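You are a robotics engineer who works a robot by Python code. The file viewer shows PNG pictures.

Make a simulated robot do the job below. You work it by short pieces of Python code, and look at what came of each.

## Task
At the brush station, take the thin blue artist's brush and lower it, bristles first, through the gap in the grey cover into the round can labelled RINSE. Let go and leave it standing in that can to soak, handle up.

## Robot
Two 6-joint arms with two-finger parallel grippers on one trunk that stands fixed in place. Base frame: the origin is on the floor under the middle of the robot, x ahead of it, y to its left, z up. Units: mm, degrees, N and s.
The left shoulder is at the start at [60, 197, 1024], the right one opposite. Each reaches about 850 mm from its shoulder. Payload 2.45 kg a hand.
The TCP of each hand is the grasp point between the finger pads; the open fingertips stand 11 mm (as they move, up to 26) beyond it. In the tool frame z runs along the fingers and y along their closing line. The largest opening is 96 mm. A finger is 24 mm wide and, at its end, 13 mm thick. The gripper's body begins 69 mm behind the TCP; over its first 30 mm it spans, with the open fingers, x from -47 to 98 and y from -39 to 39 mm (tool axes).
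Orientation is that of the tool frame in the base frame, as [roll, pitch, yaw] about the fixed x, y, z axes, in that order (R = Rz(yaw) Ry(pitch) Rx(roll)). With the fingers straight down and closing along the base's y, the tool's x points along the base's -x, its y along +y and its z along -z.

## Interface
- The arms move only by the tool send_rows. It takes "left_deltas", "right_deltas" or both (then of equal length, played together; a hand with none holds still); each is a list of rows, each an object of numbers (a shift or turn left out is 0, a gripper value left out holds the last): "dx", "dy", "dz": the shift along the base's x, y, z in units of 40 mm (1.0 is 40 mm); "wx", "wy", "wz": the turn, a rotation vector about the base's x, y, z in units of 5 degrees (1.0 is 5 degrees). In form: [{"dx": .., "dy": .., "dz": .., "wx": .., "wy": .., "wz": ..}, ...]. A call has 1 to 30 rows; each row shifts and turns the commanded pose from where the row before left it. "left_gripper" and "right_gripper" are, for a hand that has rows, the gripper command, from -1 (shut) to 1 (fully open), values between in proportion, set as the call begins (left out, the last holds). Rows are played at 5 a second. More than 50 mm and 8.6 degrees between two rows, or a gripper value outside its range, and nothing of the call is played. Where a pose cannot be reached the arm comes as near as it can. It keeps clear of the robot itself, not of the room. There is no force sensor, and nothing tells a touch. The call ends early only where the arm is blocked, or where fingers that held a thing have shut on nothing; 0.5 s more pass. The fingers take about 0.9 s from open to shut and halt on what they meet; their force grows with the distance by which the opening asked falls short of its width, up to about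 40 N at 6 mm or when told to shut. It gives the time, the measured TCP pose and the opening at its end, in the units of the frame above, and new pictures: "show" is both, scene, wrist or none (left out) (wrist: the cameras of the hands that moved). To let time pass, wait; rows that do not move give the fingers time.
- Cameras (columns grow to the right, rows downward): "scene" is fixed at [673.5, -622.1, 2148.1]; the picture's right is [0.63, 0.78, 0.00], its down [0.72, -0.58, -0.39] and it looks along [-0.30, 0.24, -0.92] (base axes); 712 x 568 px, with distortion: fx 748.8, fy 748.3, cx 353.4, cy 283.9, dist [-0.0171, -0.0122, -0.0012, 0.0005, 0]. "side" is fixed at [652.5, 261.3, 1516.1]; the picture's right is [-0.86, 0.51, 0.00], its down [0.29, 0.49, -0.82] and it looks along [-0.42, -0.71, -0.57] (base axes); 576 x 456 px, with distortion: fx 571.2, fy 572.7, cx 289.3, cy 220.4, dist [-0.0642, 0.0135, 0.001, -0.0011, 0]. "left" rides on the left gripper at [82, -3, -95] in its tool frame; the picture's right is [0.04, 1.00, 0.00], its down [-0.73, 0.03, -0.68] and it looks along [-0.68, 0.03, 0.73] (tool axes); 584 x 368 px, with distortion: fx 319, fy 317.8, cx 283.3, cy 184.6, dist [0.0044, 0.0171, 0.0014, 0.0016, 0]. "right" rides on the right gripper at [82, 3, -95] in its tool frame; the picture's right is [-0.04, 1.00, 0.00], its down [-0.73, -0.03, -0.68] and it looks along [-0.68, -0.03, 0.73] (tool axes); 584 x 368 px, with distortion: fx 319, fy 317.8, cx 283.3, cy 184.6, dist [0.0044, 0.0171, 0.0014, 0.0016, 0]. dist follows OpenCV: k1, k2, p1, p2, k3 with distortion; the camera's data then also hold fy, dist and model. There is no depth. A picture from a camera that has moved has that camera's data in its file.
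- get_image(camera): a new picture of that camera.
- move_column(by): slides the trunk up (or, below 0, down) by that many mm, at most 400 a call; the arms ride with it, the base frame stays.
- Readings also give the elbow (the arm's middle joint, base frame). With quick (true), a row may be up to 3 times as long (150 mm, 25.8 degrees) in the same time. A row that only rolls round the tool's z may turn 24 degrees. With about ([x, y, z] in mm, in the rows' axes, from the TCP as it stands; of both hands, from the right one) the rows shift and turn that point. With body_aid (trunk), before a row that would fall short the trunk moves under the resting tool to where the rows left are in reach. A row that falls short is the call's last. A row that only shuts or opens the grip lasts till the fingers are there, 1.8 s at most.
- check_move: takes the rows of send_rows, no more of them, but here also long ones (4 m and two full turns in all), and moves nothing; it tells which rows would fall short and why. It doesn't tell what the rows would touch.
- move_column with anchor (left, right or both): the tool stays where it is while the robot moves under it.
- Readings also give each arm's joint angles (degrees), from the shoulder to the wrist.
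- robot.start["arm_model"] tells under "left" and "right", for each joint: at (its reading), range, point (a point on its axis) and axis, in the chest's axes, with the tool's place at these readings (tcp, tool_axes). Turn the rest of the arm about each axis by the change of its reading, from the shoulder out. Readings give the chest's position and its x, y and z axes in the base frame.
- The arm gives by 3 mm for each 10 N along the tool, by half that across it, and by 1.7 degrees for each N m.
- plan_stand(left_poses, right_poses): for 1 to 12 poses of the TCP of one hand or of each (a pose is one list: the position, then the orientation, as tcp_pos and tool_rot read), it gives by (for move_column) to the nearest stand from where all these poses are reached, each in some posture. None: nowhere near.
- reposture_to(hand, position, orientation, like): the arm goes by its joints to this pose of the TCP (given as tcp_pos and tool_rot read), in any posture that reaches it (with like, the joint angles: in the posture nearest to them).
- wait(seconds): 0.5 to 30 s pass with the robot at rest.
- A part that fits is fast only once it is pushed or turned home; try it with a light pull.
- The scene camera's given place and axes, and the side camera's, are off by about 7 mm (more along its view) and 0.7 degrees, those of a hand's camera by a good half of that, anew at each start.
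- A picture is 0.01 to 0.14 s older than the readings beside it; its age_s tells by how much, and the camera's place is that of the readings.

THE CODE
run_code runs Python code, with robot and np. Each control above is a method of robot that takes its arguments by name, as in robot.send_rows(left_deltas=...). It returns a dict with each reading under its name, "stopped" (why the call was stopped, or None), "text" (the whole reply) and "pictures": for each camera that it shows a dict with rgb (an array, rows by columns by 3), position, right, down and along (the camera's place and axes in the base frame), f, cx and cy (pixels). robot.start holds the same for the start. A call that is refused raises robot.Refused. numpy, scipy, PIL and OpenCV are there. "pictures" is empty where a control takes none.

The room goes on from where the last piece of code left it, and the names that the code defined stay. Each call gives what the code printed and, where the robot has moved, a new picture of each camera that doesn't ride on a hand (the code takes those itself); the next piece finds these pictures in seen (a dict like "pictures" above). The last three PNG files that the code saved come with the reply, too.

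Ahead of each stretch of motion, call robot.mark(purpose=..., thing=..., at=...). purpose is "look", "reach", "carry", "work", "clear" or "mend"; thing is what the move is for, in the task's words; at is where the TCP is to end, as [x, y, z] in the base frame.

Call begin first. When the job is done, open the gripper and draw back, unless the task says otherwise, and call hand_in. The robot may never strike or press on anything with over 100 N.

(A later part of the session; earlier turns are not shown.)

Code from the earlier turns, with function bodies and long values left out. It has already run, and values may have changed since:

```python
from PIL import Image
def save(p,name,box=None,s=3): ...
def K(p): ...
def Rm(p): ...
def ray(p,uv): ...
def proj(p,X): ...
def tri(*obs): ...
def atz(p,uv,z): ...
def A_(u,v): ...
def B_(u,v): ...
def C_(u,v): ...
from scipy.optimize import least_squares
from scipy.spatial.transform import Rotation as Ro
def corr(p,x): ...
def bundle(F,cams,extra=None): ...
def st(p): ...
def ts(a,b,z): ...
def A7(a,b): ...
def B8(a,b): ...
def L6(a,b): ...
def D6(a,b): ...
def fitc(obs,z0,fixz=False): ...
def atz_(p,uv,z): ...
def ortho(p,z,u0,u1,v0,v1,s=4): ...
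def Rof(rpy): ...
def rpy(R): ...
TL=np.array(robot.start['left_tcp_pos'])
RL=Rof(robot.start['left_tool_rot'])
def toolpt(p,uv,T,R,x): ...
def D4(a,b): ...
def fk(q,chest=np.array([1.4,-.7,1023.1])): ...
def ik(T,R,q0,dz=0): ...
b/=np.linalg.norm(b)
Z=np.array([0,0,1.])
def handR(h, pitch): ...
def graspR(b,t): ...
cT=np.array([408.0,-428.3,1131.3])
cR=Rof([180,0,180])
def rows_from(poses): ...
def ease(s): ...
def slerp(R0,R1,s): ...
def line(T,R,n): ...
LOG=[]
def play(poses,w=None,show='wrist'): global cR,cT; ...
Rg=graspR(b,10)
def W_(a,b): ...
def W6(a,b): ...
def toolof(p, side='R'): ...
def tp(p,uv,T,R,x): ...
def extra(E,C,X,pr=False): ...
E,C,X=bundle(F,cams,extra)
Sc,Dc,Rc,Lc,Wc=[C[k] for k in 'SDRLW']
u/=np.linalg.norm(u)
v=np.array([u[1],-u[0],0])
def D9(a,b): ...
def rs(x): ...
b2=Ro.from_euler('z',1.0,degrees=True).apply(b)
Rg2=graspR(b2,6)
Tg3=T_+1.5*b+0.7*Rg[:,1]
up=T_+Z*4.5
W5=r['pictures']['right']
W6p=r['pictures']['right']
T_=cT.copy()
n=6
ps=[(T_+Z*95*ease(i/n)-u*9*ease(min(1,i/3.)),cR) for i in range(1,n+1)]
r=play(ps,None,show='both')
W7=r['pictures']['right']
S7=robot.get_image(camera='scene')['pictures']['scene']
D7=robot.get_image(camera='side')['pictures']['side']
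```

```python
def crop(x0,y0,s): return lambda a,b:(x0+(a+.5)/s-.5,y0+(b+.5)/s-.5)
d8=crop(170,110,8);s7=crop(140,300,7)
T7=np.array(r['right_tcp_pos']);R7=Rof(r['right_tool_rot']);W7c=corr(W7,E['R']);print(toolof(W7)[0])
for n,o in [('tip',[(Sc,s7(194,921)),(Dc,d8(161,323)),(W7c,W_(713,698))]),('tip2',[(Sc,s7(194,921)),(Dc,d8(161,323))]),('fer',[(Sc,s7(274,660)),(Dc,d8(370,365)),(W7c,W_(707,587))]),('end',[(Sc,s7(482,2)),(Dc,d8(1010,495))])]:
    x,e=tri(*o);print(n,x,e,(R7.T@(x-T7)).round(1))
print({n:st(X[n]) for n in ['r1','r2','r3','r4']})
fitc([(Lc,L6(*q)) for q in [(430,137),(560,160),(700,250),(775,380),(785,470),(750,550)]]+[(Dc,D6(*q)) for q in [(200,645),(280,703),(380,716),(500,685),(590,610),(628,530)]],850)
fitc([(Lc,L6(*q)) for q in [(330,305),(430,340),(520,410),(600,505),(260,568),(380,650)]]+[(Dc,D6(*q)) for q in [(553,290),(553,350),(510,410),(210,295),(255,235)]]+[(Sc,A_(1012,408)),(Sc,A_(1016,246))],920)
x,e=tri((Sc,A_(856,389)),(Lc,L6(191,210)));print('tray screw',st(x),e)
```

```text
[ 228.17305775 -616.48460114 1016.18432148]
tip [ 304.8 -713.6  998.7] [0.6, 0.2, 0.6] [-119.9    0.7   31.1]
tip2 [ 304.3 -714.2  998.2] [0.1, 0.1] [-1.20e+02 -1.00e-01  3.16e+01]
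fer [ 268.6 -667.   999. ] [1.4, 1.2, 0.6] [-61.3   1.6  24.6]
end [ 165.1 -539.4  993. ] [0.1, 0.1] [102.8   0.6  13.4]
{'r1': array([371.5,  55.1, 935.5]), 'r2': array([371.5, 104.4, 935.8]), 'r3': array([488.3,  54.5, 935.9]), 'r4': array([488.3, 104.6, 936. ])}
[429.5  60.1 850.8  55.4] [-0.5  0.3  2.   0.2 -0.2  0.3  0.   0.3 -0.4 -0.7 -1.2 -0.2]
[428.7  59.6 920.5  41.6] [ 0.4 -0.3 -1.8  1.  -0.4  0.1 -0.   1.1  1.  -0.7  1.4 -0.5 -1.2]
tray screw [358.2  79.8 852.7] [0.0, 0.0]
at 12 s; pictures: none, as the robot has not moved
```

```python
for x in (-40,-47,-55):
    print(x,[tp(Dc,D4(*q),TL,RL,x).round(1) for q in [(160,495),(278,548),(148,660),(258,735)]])
tipT=np.array([-120.5,0,31.3]);endT=np.array([102.8,0,13.4]);axT=(endT-tipT)/np.linalg.norm(endT-tipT)
def hv(y): return np.array([np.cos(np.radians(y)),np.sin(np.radians(y)),0])
def insR(yaw,lean=8.5,ly=5):
    R=handR(hv(yaw),np.degrees(np.arcsin(-axT[2])))
    return Ro.from_rotvec(np.cross(Z,hv(ly))*np.radians(lean)).as_matrix()@R
tipF=ts(430,89,854)
for yaw in (20,35):
    Ri=insR(yaw);ax=Ri@axT
    tipH=ts(431,80,962)
    TH=tipH-Ri@tipT
    n=18;ps=[]
    for i in range(1,n+1):
        s=ease(i/n);T=cT+(TH-cT)*s;T[2]+=42*np.sin(np.pi*s);ps.append((T,slerp(cR,Ri,s)))
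    q=np.array(r['right_joint angles'])
    print('yaw',yaw,ax.round(3),rpy(Ri).round(1))
    for T,R in ps[1::2]+[(tipF-Ri@tipT,Ri)]:
        q,e,pts=ik(T,R,q);print(q.round(0),round(e,1),'tip',st(T+R@tipT),'box',st(T+R@np.array([-47,0,-69])),'cam',st(T+R@np.array([98,0,-80])),'wrist',st(pts[5]))
    print(robot.check_move(right_deltas=rows_from(ps+[(tipF-Ri@tipT,Ri)]))['text'])
```

```text
-40 [array([ -40. ,  -20.6, -109.2]), array([ -40. ,   10.3, -112.8]), array([-40. , -19.8, -76.1]), array([-40. ,  11.1, -76.7])]
-47 [array([ -47. ,  -12.4, -114.5]), array([ -47. ,   17.6, -118. ]), array([-47. , -11.6, -82.3]), array([-47. ,  18.4, -82.9])]
-55 [array([ -55. ,   -3. , -120.6]), array([ -55. ,   25.9, -123.9]), array([-55. ,  -2.3, -89.5]), array([-55. ,  26.6, -90.1])]
yaw 20 [0.147 0.013 0.989] [-170.2  -77.    10.3]
[62.  3.  0. 91. -7. 64. -7.] 0.0 tip [  6.7 231.4 999.9] box [  15.5  151.5 1094.8] cam [  39.     8.  1095.7] wrist [  18.3   93.8 1243.6]
[60.  4.  0. 87. -1. 73.  2.] 0.0 tip [  31.8  222.9 1005.6] box [  38.4  151.8 1107.3] cam [  80.8   13.6 1123.5] wrist [  28.7  105.3 1259.8]
[57.  5.  0. 84.  8. 81. 16.] 0.0 tip [  73.2  206.  1009.6] box [  72.9  147.5 1119.3] cam [ 136.8   23.5 1160.5] wrist [  42.2  114.1 1272.4]
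[54.  4.  0. 87. 21. 83. 31.] 0.0 tip [ 131.3  180.4 1007.2] box [ 118.1  135.4 1122.4] cam [ 196.4   36.5 1194.8] wrist [  60.3  111.3 1269.2]
[51.  1.  0. 97. 37. 76. 44.] 0.0 tip [204.  149.8 997.1] box [ 173.3  115.4 1112.6] cam [ 251.9   49.3 1215.6] wrist [  87.9   92.7 1245.6]
[ 46.  -1.   0. 110.  54.  63.  49.] 0.0 tip [283.5 120.5 982.9] box [ 234.8   91.6 1093.7] cam [ 299.4   58.5 1219.6] wrist [ 127.6   61.9 1208.2]
[ 39.  -2.   0. 122.  76.  51.  45.] 0.0 tip [357.1  97.9 970.8] box [ 293.9   69.6 1074. ] cam [ 337.2   62.6 1212.6] wrist [ 173.7   28.3 1170.8]
[ 32.  -1.   0. 130.  99.  45.  35.] 0.0 tip [410.6  84.5 964. ] box [ 338.3   54.2 1060.5] cam [ 363.    63.1 1203.5] wrist [ 212.9    2.6 1144.7]
[ 29.   1.   0. 132. 109.  44.  30.] 0.0 tip [431.  80. 962.] box [ 355.7   48.6 1055.8] cam [ 372.7   62.7 1199.6] wrist [ 229.    -7.3 1135.4]
[ 36.  19.   0. 135. 118.  56.   7.] 0.0 tip [430.  89. 854.] box [354.7  57.6 947.8] cam [ 371.7   71.7 1091.6] wrist [ 228.     1.7 1027.4]
every row is in reach
yaw 35 [0.147 0.013 0.989] [-160.3  -77.3   15.5]
[62.  4.  0. 91. -7. 64. -7.] 0.0 tip [  7.3 231.6 999.2] box [  16.1  152.2 1094.5] cam [  38.7    8.6 1096.2] wrist [  19.3   95.4 1243.7]
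[59.  5.  0. 86. -3. 75.  2.] 0.0 tip [  33.9  223.6 1003.4] box [  40.5  154.6 1106.7] cam [  79.6   15.8 1125.3] wrist [  32.4  111.8 1260.3]
[55.  7.  0. 81.  6. 85. 16.] 0.0 tip [  77.1  207.4 1006.2] box [  76.7  153.8 1118.4] cam [ 134.5   28.2 1163.4] wrist [  48.6  128.9 1273.6]
[52.  8.  0. 80. 18. 90. 31.] 0.0 tip [ 136.5  182.7 1003.5] box [ 122.6  146.4 1121.6] cam [ 192.9   44.6 1198.1] wrist [  67.6  137.4 1271.3]
[49.  7.  0. 87. 32. 86. 45.] 0.0 tip [209.1 152.7 994. ] box [ 176.8  131.4 1112.2] cam [ 247.3   61.4 1218.4] wrist [  92.6  131.1 1247.9]
[46.  6.  0. 99. 47. 76. 52.] 0.0 tip [287.3 123.1 981. ] box [ 235.4  111.5 1093.3] cam [ 293.9   74.7 1221.2] wrist [ 125.9  110.8 1209.6]
[ 41.   6.   0. 110.  64.  66.  52.] 0.0 tip [359.1  99.6 969.8] box [ 290.7   91.9 1073.4] cam [ 330.9   82.4 1212.8] wrist [ 164.    84.3 1170.3]
[ 37.   7.   0. 118.  78.  59.  48.] 0.0 tip [411.2  85.  963.7] box [ 332.1   77.5 1059.4] cam [ 355.9   85.4 1202.6] wrist [ 196.4   61.9 1142.1]
[ 35.   7.   0. 120.  85.  57.  46.] 0.0 tip [431.  80. 962.] box [ 348.2   72.  1054.4] cam [ 365.3   85.9 1198.2] wrist [ 209.8   52.9 1131.8]
[ 40.  23.   0. 122.  91.  60.  26.] 0.0 tip [430.  89. 854.] box [347.2  81.  946.4] cam [ 364.3   94.9 1090.2] wrist [ 208.8   61.9 1023.8]
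every row is in reach
at 12 s; pictures: scene, side
```

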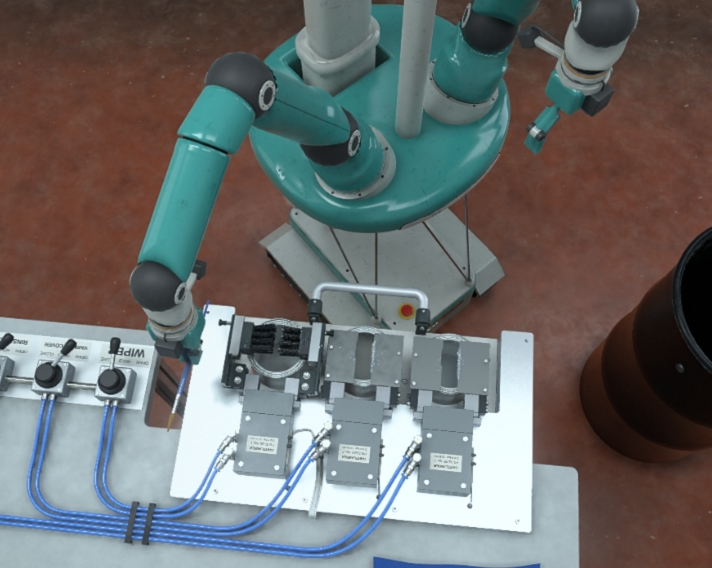

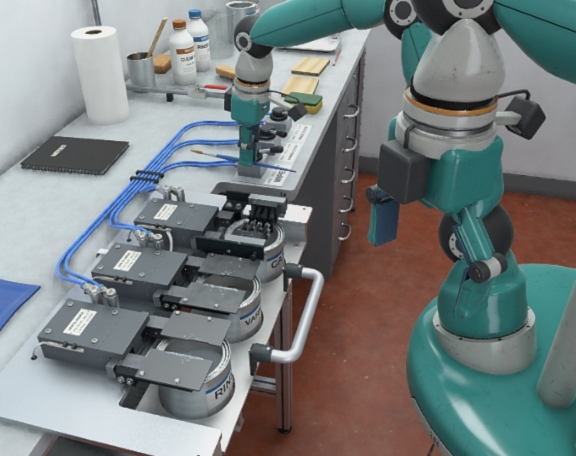

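```python
Ri=insR(20);tipH=ts(428,80,953);TH=tipH-Ri@tipT
n=20;ps=[]
for i in range(1,n+1):
    s=ease(i/n);T=cT+(TH-cT)*s;T[2]+=52*np.sin(np.pi*s);ps.append((T,slerp(cR,Ri,s)))
robot.mark(purpose='carry',thing="thin blue artist's brush",at=(tipF-Ri@tipT).tolist())
r=play(ps,None)
W8=r['pictures']['right'];save(W8,'a.png',None,2.5)
S8=robot.get_image(camera='scene')['pictures']['scene'];D8=robot.get_image(camera='side')['pictures']['side'];L8=robot.get_image(camera='left')['pictures']['left']
save(D8,'b.png',(100,170,300,430),4);save(L8,'c.png',(0,0,180,180),6)
```

```text
Traceback (most recent call last):
  File "code19", line 7, in <module>
    r=play(ps,None)
  File "code7", line 16, in play
    r=robot.send_rows(right_deltas=rows_from(poses),show=show,**kw)
Refused: row 8 steps farther than a row can; nothing moved
at 12 s; pictures: scene, side
```

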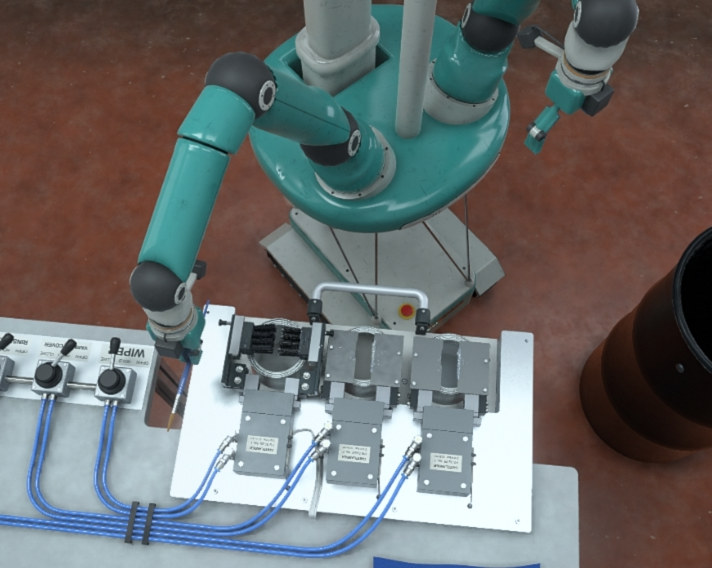

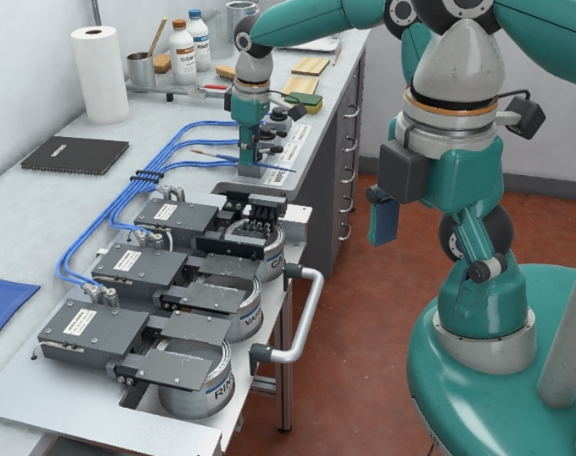

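```python
def prof(n,k=4):
    w=np.array([min(1,(i+.5)/k,(n-i-.5)/k) for i in range(n)]);return np.cumsum(w)/w.sum()
ps=[]
for s in prof(21):
    T=cT+(TH-cT)*s;T[2]+=52*np.sin(np.pi*s);ps.append((T,slerp(cR,Ri,s)))
rw=rows_from(ps);print(max(5*np.linalg.norm([a['wx'],a['wy'],a['wz']]) for a in rw),max(40*np.linalg.norm([a['dx'],a['dy'],a['dz']]) for a in rw))
r=play(ps,None)
W8=r['pictures']['right'];save(W8,'a.png',None,2.5)
S8=robot.get_image(camera='scene')['pictures']['scene'];D8=robot.get_image(camera='side')['pictures']['side'];L8=robot.get_image(camera='left')['pictures']['left']
save(D8,'b.png',(100,170,300,430),4);save(L8,'c.png',(0,0,180,180),6)
```

```text
7.63326228001784 27.149368442355268
stopped None cmd [ 498.5 -307.1 1077.3] [-170.2  -77.    10.3]
t: 16.8
left_tcp_pos: [370.1, -2.8, 1224.6]
left_tool_rot: [180.0, -0.1, 180.0]
left_grip_width: 96.1
left_joint angles: [-47.0, 24.4, 0.0, 64.7, -14.0, 105.4, 45.0]
left_elbow: [175.6, 180.1, 1340.1]
right_tcp_pos: [498.5, -306.3, 1078.4]
right_tool_rot: [-170.0, -76.8, 10.0]
right_grip_width: 8.0
right_joint angles: [30.3, 1.2, 0.0, 132.6, 108.8, 44.9, 28.7]
right_elbow: [99.3, -332.6, 1329.1]
right joints allow a turn about the tool's z of: [140.0, -200.0]
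trunk travel left (down, up): [-499.0, 91.0]
chest position: [1.4, -0.7, 1023.1]
chest axes: [[1.0, 0.0, -0.0005], [0.0, 1.0, 0.0], [0.0005, 0.0, 1.0]]
at 17 s; pictures: scene, side, a.png, b.png, c.png
```

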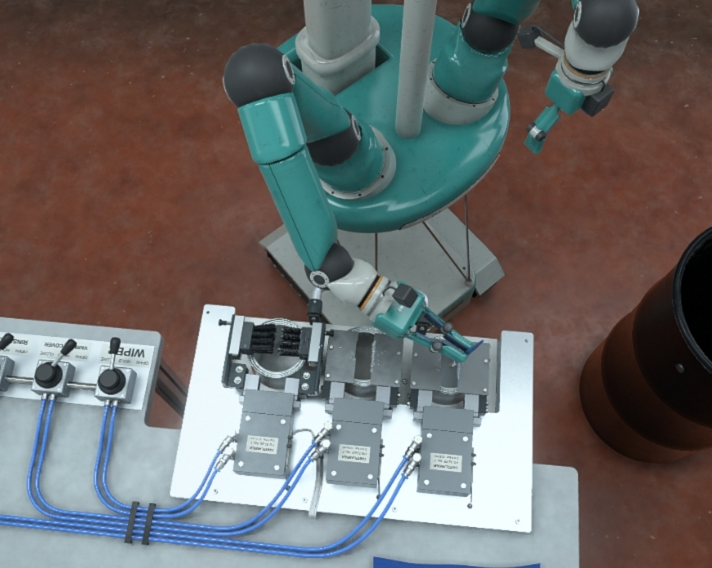

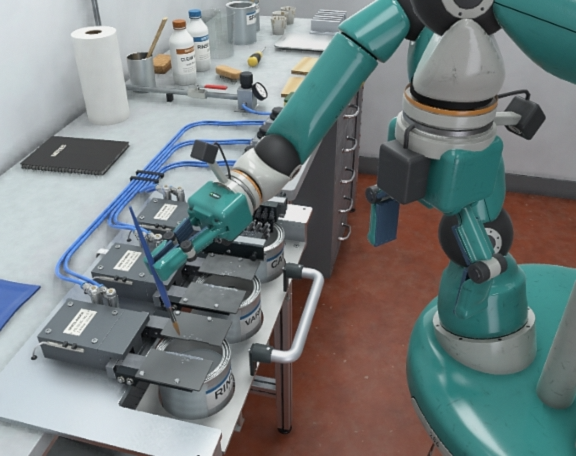

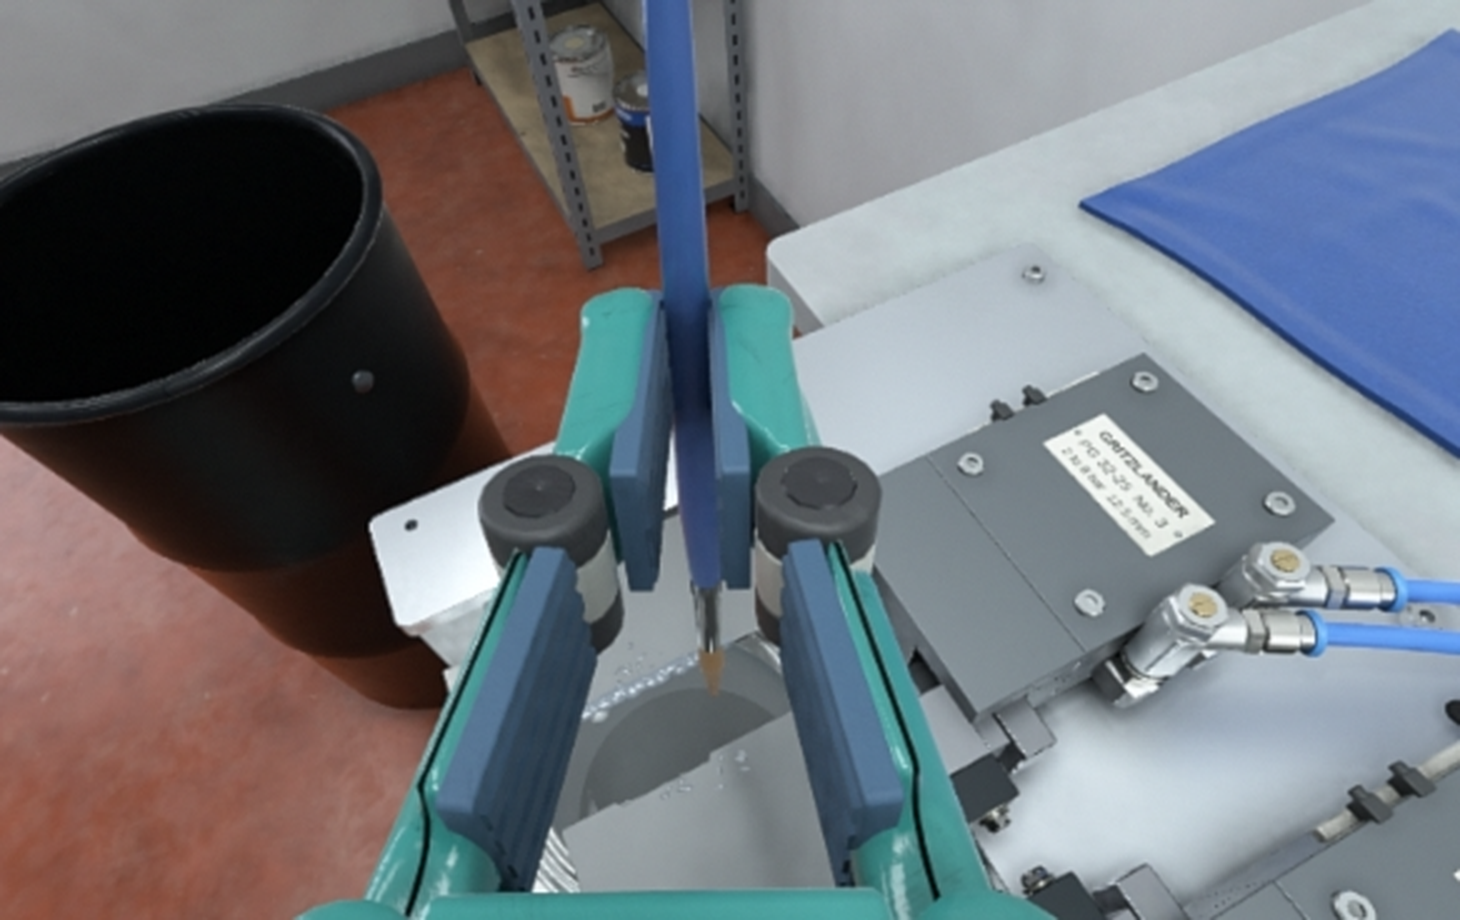

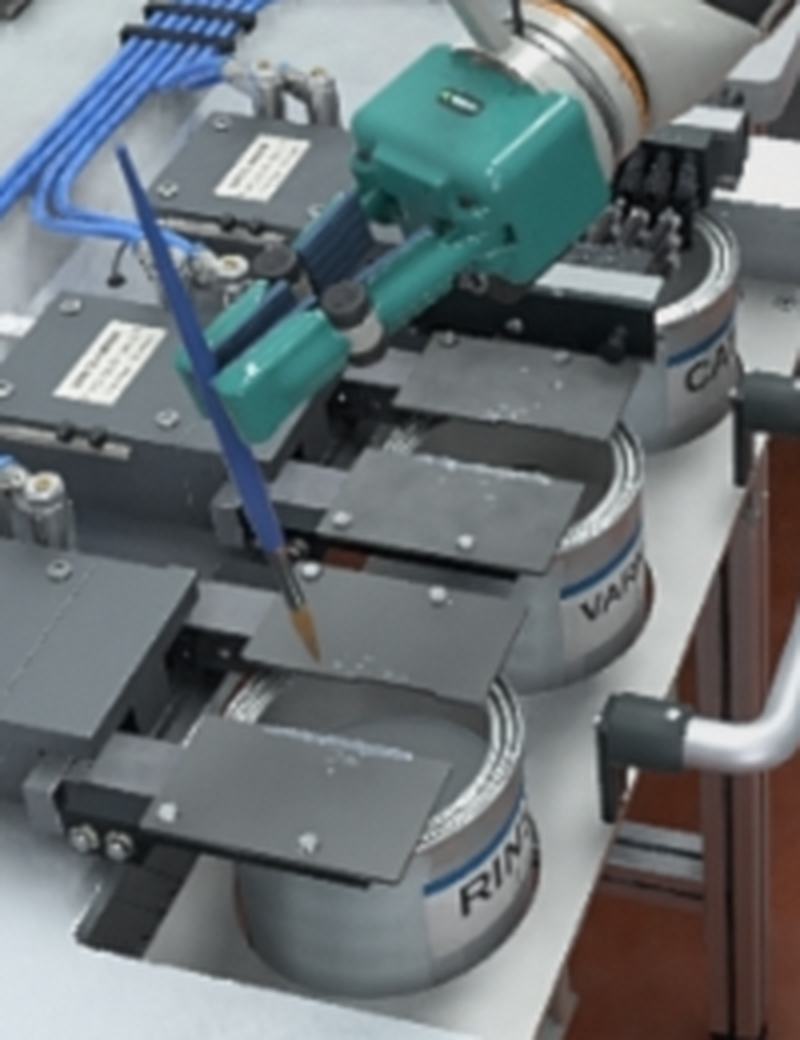

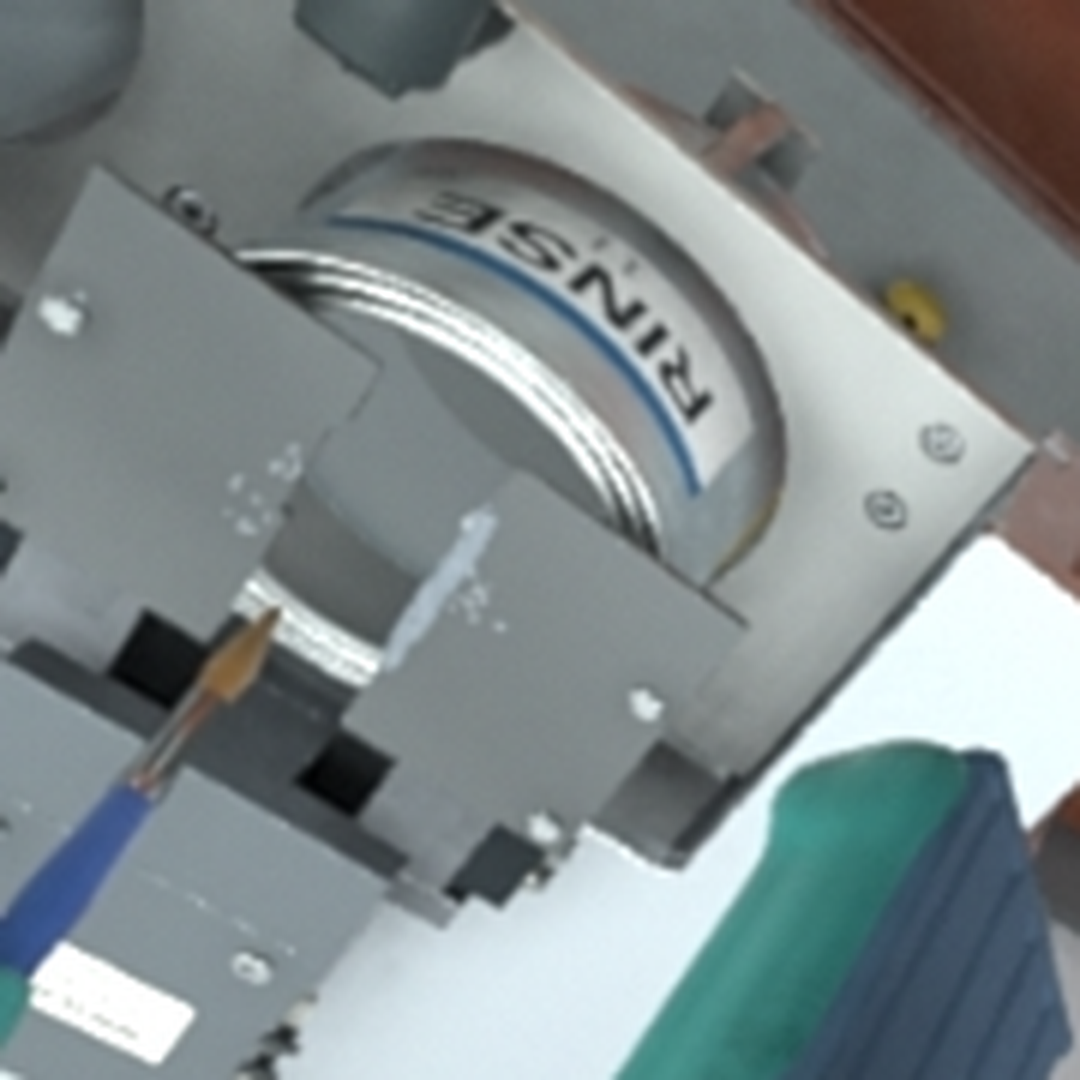

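```python
d4=crop(100,170,4)
obs={'g31':W_(1089,602),'g32':W_(970,463),'g33':W_(1279,502),'g34':W_(1145,381),'hR':W_(411,525),'p4':W_(1034,273),'g22':W_(1352,908)}
def pnp(p,obs):
    p=corr(p,E['R'])
    def rs(x): q=corr(p,x);return np.r_[np.concatenate([proj(q,X[n])[0]-uv for n,uv in obs.items()])/.4,x/[2,2,2,.3,.3,.3]]
    s=least_squares(rs,np.zeros(6));print(s.x.round(2),(s.fun[:-6]*.4).round(1));return corr(p,s.x)
W8c=pnp(W8,obs)
for n,o in [('tip',[(Lc,L6(281,606)),(Dc,d4(319,663)),(W8c,W_(713,698))]),('bristle base',[(Lc,L6(212,690)),(Dc,d4(299,611)),(W8c,W_(710,651))]),('fer',[(Lc,L6(133,795)),(Dc,d4(272,546)),(W8c,W_(707,585))])]:
    x,e=tri(*o);print(n,st(x),e,(cR.T@(x-cT)).round(1))
print('end px',proj(Dc,cT+cR@endT),d4(120,147))
for q in [(752,632),(600,703),(563,831),(775,722)]: print('cover',st(atz_(W8c,W_(*q),934.5)))
for q in [(735,645),(778,675),(560,845),(578,885)]: p=st(atz_(W8c,W_(*q),920.5));print('rim',p,np.hypot(p[0]-429.7,p[1]-60))
save(W8,'a.png',(200,220,340,368),7)
```

```text
[-1.97  2.05 -0.73 -0.54  0.12  0.13] [-0.3 -0.3  0.5 -0.1 -0.2 -0.2 -0.3 -0.4 -0.1  0.2  0.4  0.4 -0.   0.3]
tip [425.6  76.3 949.2] [0.7, 0.4, 0.6] [-125.1   -2.2   28.6]
bristle base [428.5  79.2 976.3] [1.2, 0.9, 0.6] [-97.8  -1.8  26.2]
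fer [ 431.9   82.9 1007. ] [0.9, 0.4, 0.9] [-66.8  -1.1  23.9]
end px [[125.73059717 203.88559082]] (129.625, 206.375)
cover [442.9  97.3 934.5]
cover [444.2  45.4 934.5]
cover [415.4  22.8 934.5]
cover [414.8  90.2 934.5]
rim [446.6  92.3 920.5] 36.45408070436012
rim [431.1 100.  920.5] 40.02449250146715
rim [415.8  18.5 920.5] 43.76596851436055
rim [403.6  19.6 920.5] 48.097505132802866
at 17 s; pictures: a.png
```

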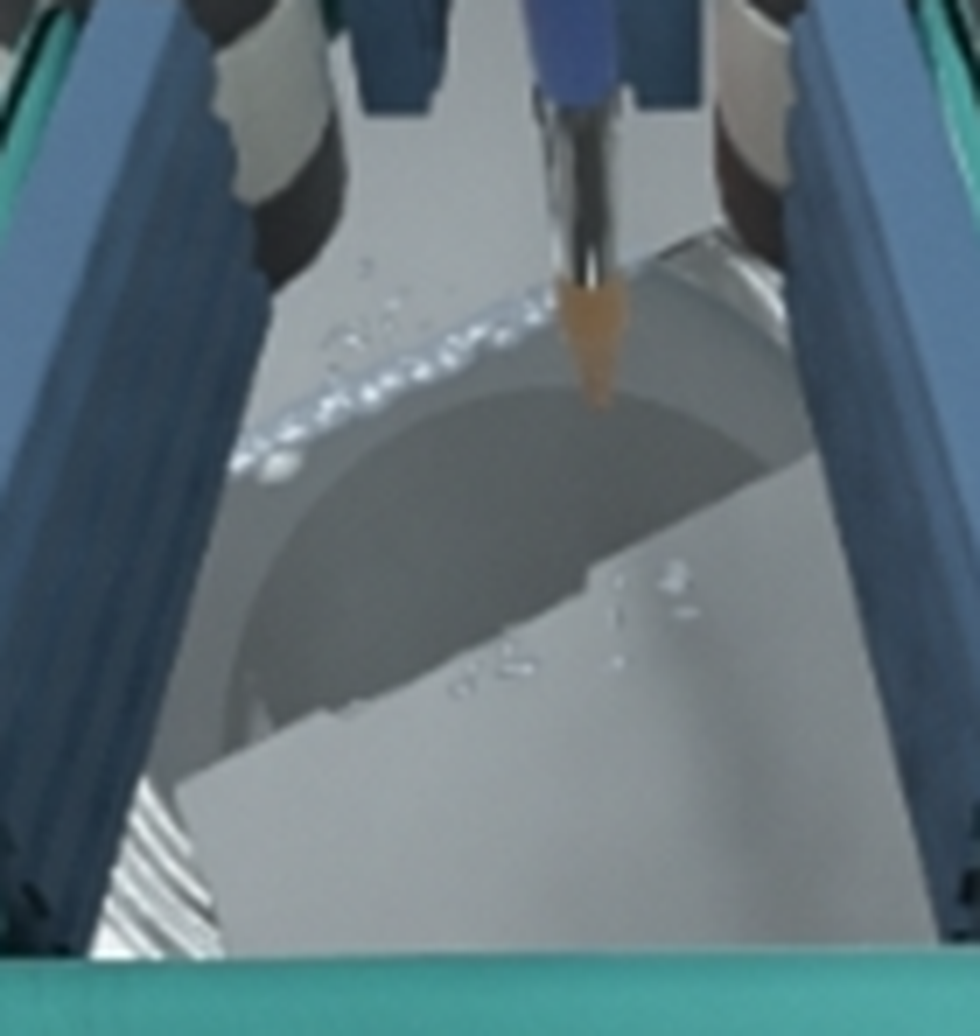

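```python
Tn=cT+3.7*u+12.0*v-93.5*Z
robot.mark(purpose='carry',thing="thin blue artist's brush",at=Tn.tolist())
r=play(line(Tn,cR,12),None)
W9=r['pictures']['right'];save(W9,'a.png',None,2.5)
D9p=robot.get_image(camera='side')['pictures']['side'];L9=robot.get_image(camera='left')['pictures']['left']
save(D9p,'b.png',(100,200,300,430),5);save(L9,'c.png',(0,0,180,180),6)
```

```text
stopped None cmd [ 509.6 -313.   983.8] [-170.2  -77.    10.3]
t: 19.5
left_tcp_pos: [370.1, -2.8, 1224.6]
left_tool_rot: [180.0, -0.1, 180.0]
left_grip_width: 96.1
left_joint angles: [-47.0, 24.4, 0.0, 64.7, -14.0, 105.4, 45.0]
left_elbow: [175.6, 180.1, 1340.1]
right_tcp_pos: [507.9, -312.0, 986.7]
right_tool_rot: [-170.1, -76.9, 10.3]
right_grip_width: 8.0
right_joint angles: [35.4, 17.1, 0.0, 134.1, 117.3, 54.8, 9.3]
right_elbow: [166.9, -375.8, 1289.2]
right joints allow a turn about the tool's z of: [160.0, -180.0]
trunk travel left (down, up): [-499.0, 91.0]
chest position: [1.4, -0.7, 1023.1]
chest axes: [[1.0, 0.0, -0.0005], [0.0, 1.0, 0.0], [0.0005, 0.0, 1.0]]
at 20 s; pictures: scene, side, a.png, b.png, c.png
```

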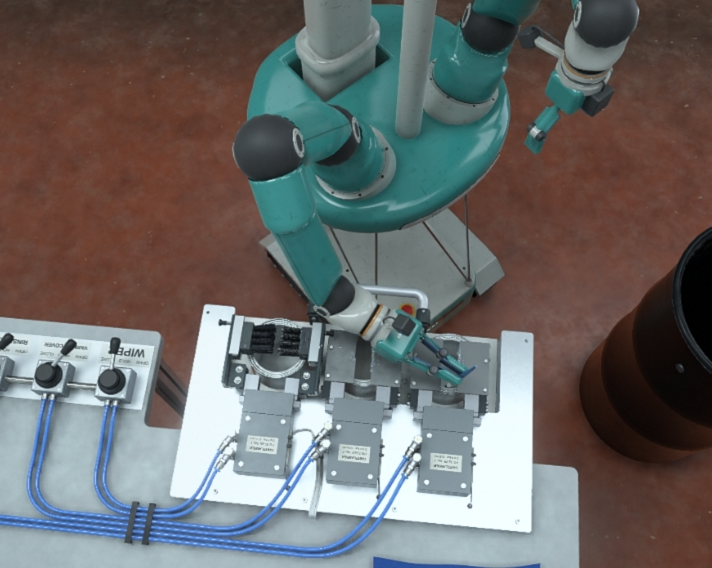

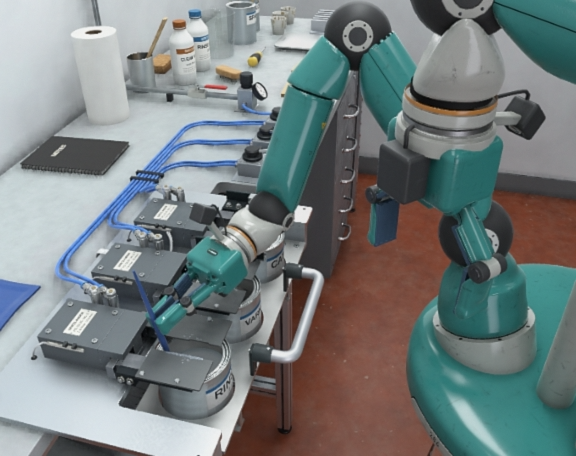

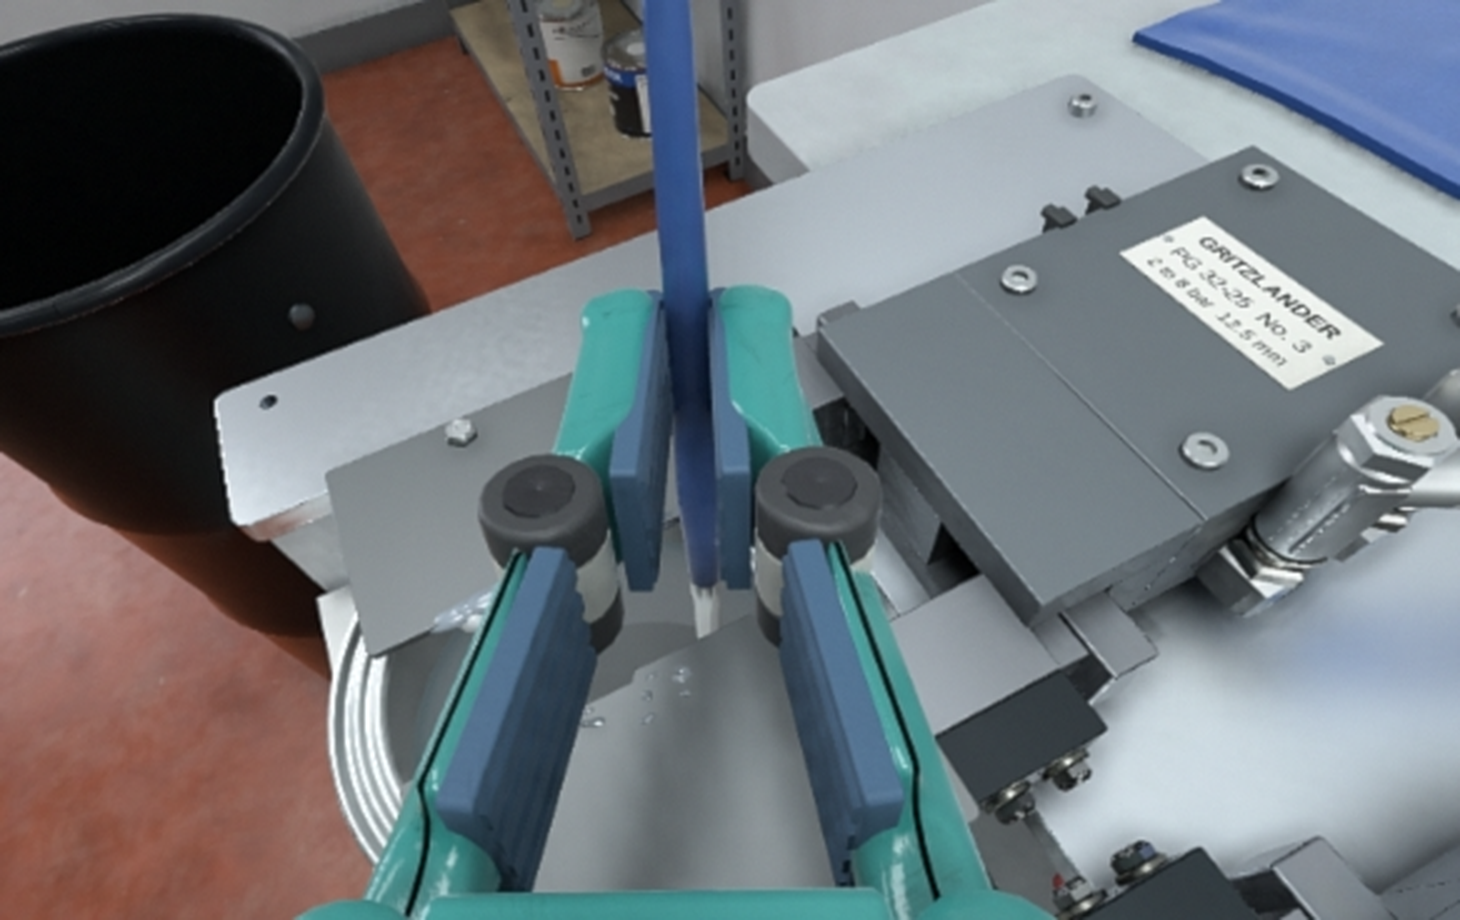

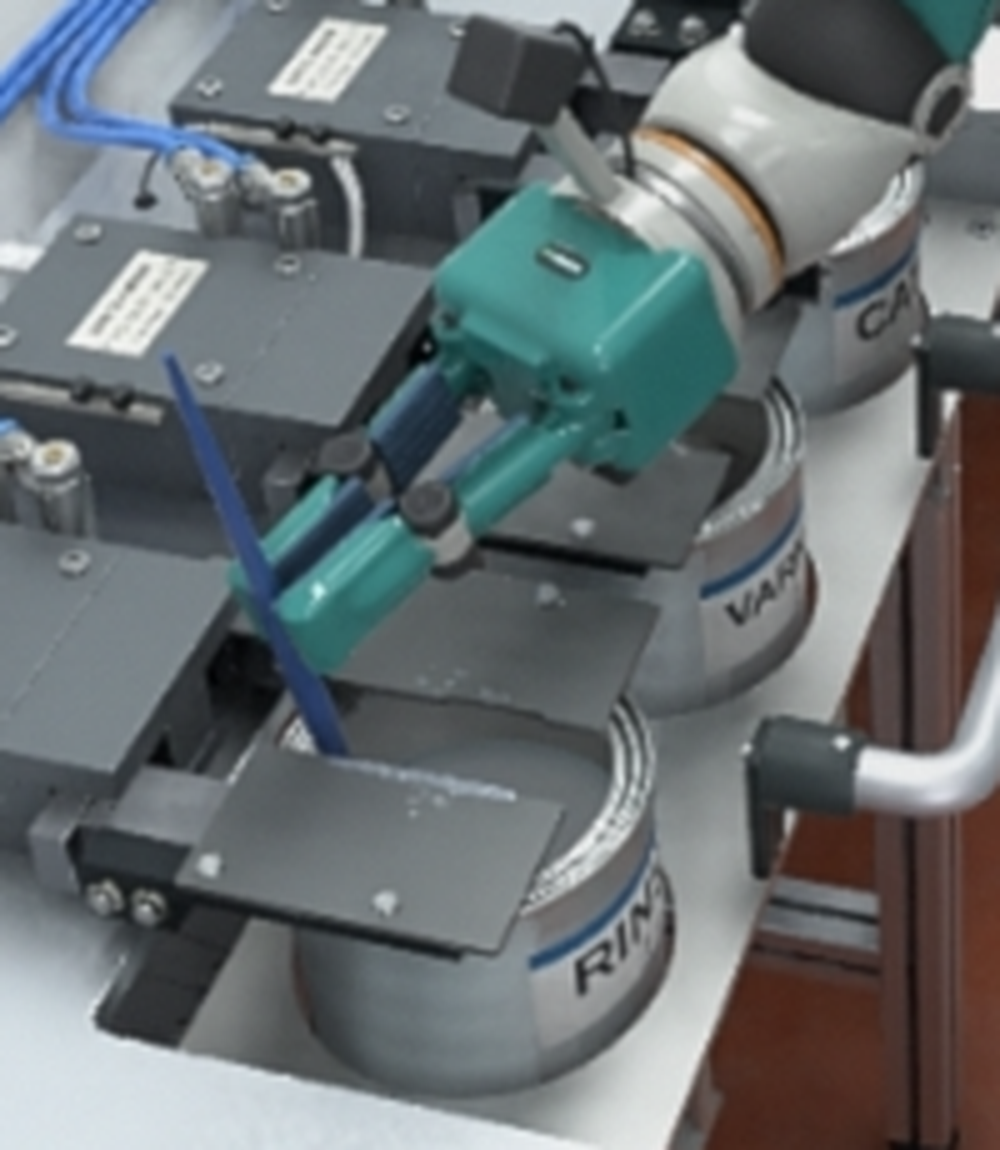

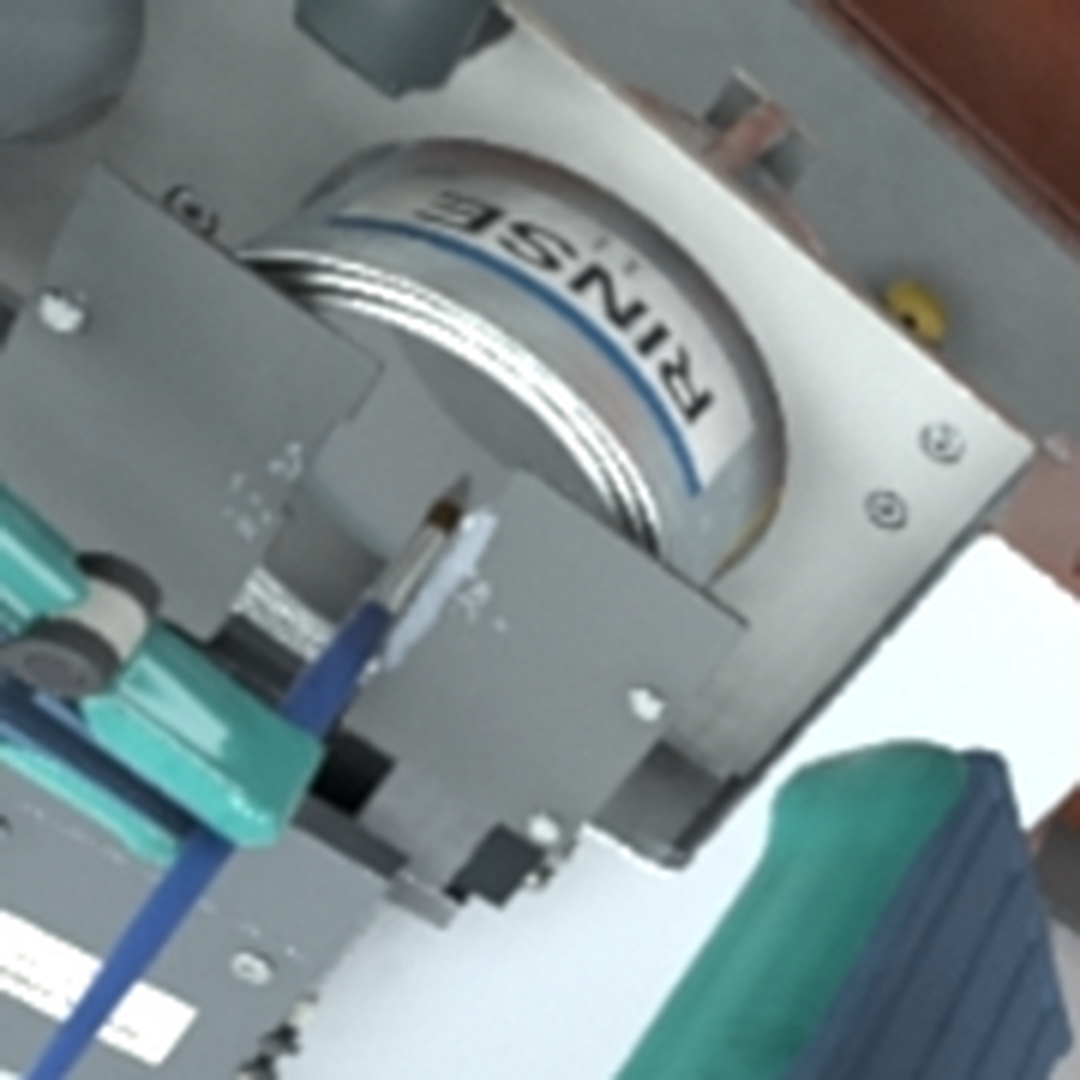

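```python
d5=crop(100,200,5)
obs={'g31':W_(1205,449),'g32':W_(1018,278),'g34':W_(1259,176),'hR':W_(267,401),'p4':W_(1083,104),'r3':W_(460,431)}
W9c=pnp(W9,obs)
print('cam shift',st(W9c['position'])-st(W8c['position']))
tip8=tri((Lc,L6(281,606)),(Dc,d4(319,663)),(W8c,W_(713,698)))[0];fer8=tri((Lc,L6(133,795)),(Dc,d4(272,546)),(W8c,W_(707,585)))[0]
for n,p in [('tip',tip8),('fer',fer8)]:
    q=W9c['position']+Rm(W9c)@Rm(W8c).T@(p-W8c['position']);print(n,st(q),(proj(Lc,q)[0]+.5)*6-.5)
x,e=tri((Lc,L6(376,612)),(W9c,W_(706,585)));print('fer',st(x),e)
print(fk(LOG[-1][2]['right_joint angles'])[0]-fk(LOG[-2][2]['right_joint angles'])[0],LOG[-1][0]-LOG[-2][0])
w7=crop(200,220,7)
print('liquid');fitc([(W8c,w7(*q)) for q in [(225,720),(250,610),(330,475),(440,405),(560,385),(680,408),(765,465)]]+[(Lc,L6(*q)) for q in [(310,480),(350,530),(410,572)]]+[(Dc,D6(*q)) for q in [(330,318),(440,292),(545,320)]],880)
print('rim');fitc([(W9c,W_(*q)) for q in [(388,660),(388,720),(404,780)]]+[(W8c,w7(*q)) for q in [(700,243),(785,322)]]+[(Lc,L6(*q)) for q in [(330,305),(430,340),(600,505),(260,568),(380,650)]]+[(Dc,D6(*q)) for q in [(553,290),(553,350),(510,410),(210,295),(255,235)]],920)
save(L9,'c.png',(40,60,100,125),16)
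```

```text
[-2.86  2.19  0.42 -0.69  0.21 -0.03] [-0.5  0.1  0.7  0.1 -0.  -0.7  0.1  0.2  0.1  0.6 -0.3 -0.1]
cam shift [  3.6   9.1 -91.9]
tip [428.7  86.2 857.3] [483.27185366 459.6366876 ]
fer [435.   92.5 915.1] [379.62519405 603.37633582]
fer [434.6  92.3 917.2] [1.3, 1.3]
[  9.71254009  -4.95286971 -92.44394075] [ 11.09776737  -5.87618579 -93.5       ]
liquid
[421.3  60.4 890.7  35.6] [ 2.3  0.  -1.5 -2.8 -2.9 -1.   0.7  0.8  4.4  6.6 -6.4 -4.3  4. ]
rim
[429.3  59.7 920.1  42.1] [ 0.8 -0.4 -0.6  0.2  0.8  0.3 -0.8 -0.1 -0.5 -0.4 -0.1  0.7  0.2 -1.3
  1.3]
at 20 s; pictures: c.png
```

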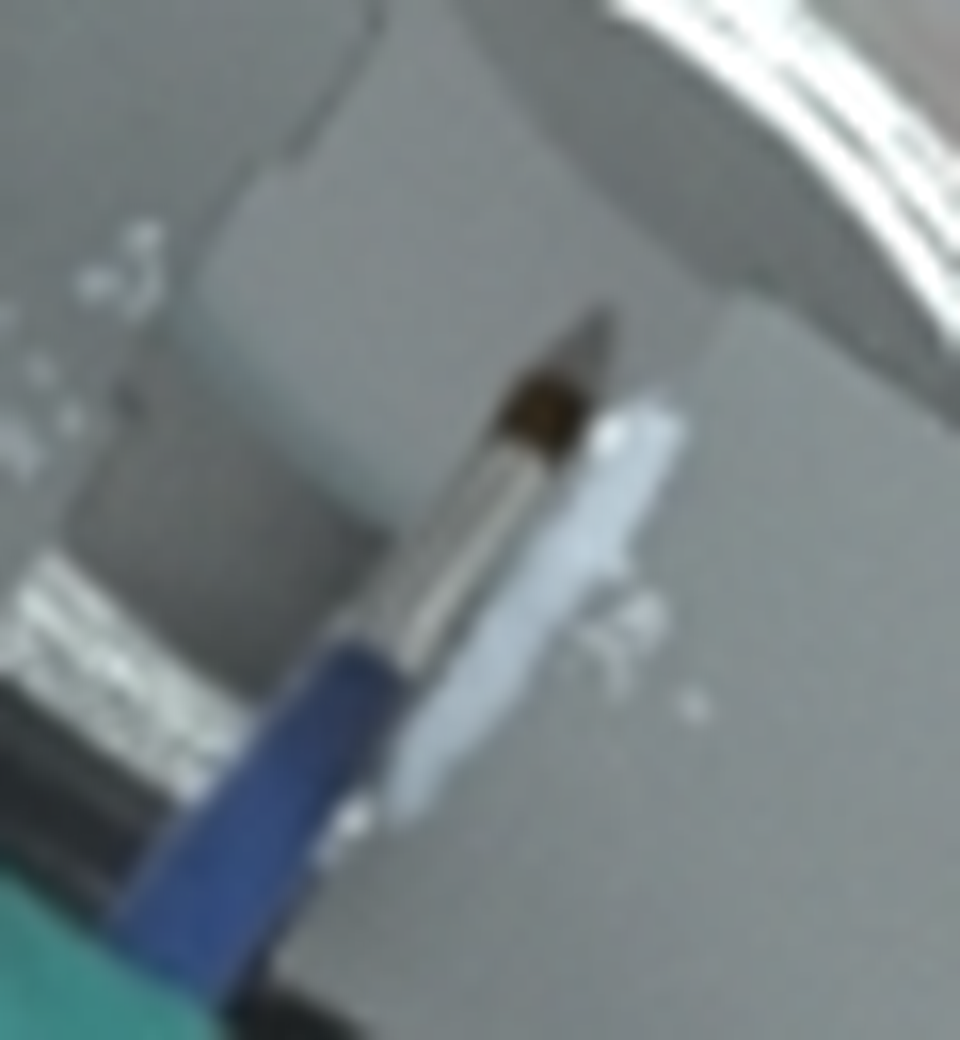

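```python
Tn=cT+1.5*u+3.0*v-5.0*Z
robot.mark(purpose='carry',thing="thin blue artist's brush",at=Tn.tolist())
r=play(line(Tn,cR,3),None)
W10=r['pictures']['right'];save(W10,'a.png',None,2.5)
L10=robot.get_image(camera='left')['pictures']['left']
robot.mark(purpose='clear',thing="thin blue artist's brush",at=cT.tolist())
r=play([(cT,cR),(cT,cR)],22)
W11=r['pictures']['right'];save(W11,'b.png',None,2.5)
L11=robot.get_image(camera='left')['pictures']['left']
Image.fromarray(np.hstack([p['rgb'][50:180,0:110] for p in (L9,L10,L11)])).resize((1485,585),Image.LANCZOS).save('c.png')
```

```text
stopped None cmd [ 512.7 -314.   978.8] [-170.2  -77.    10.3]
t: 20.4
left_tcp_pos: [369.9, -2.9, 1224.7]
left_tool_rot: [180.0, 0.0, 180.0]
left_grip_width: 96.1
left_joint angles: [-47.0, 24.4, 0.0, 64.7, -14.0, 105.4, 45.0]
left_elbow: [175.6, 180.1, 1340.1]
right_tcp_pos: [512.6, -314.6, 982.4]
right_tool_rot: [-170.3, -76.8, 10.4]
right_grip_width: 8.0
right_joint angles: [35.4, 18.1, 0.0, 133.2, 117.2, 54.7, 9.2]
right_elbow: [173.4, -378.0, 1284.6]
right joints allow a turn about the tool's z of: [160.0, -180.0]
trunk travel left (down, up): [-499.0, 91.0]
chest position: [1.2, -0.7, 1023.1]
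chest axes: [[1.0, 0.0, -0.0003], [0.0, 1.0, 0.0001], [0.0003, -0.0001, 1.0]]
stopped None cmd [ 512.7 -314.   978.8] [-170.2  -77.    10.3]
t: 21.4
left_tcp_pos: [370.1, -2.8, 1224.6]
left_tool_rot: [180.0, -0.1, 180.0]
left_grip_width: 96.1
left_joint angles: [-47.0, 24.4, 0.0, 64.7, -14.0, 105.4, 45.0]
left_elbow: [175.6, 180.1, 1340.1]
right_tcp_pos: [513.1, -313.1, 981.6]
right_tool_rot: [-170.3, -76.8, 10.3]
right_grip_width: 21.9
right_joint angles: [35.2, 18.2, 0.0, 133.1, 117.5, 54.6, 9.2]
right_elbow: [175.2, -376.1, 1285.9]
right joints allow a turn about the tool's z of: [160.0, -180.0]
trunk travel left (down, up): [-499.0, 91.0]
chest position: [1.4, -0.6, 1023.1]
chest axes: [[1.0, 0.0, -0.0005], [0.0, 1.0, 0.0], [0.0005, 0.0, 1.0]]
at 21 s; pictures: scene, side, a.png, b.png, c.png
```

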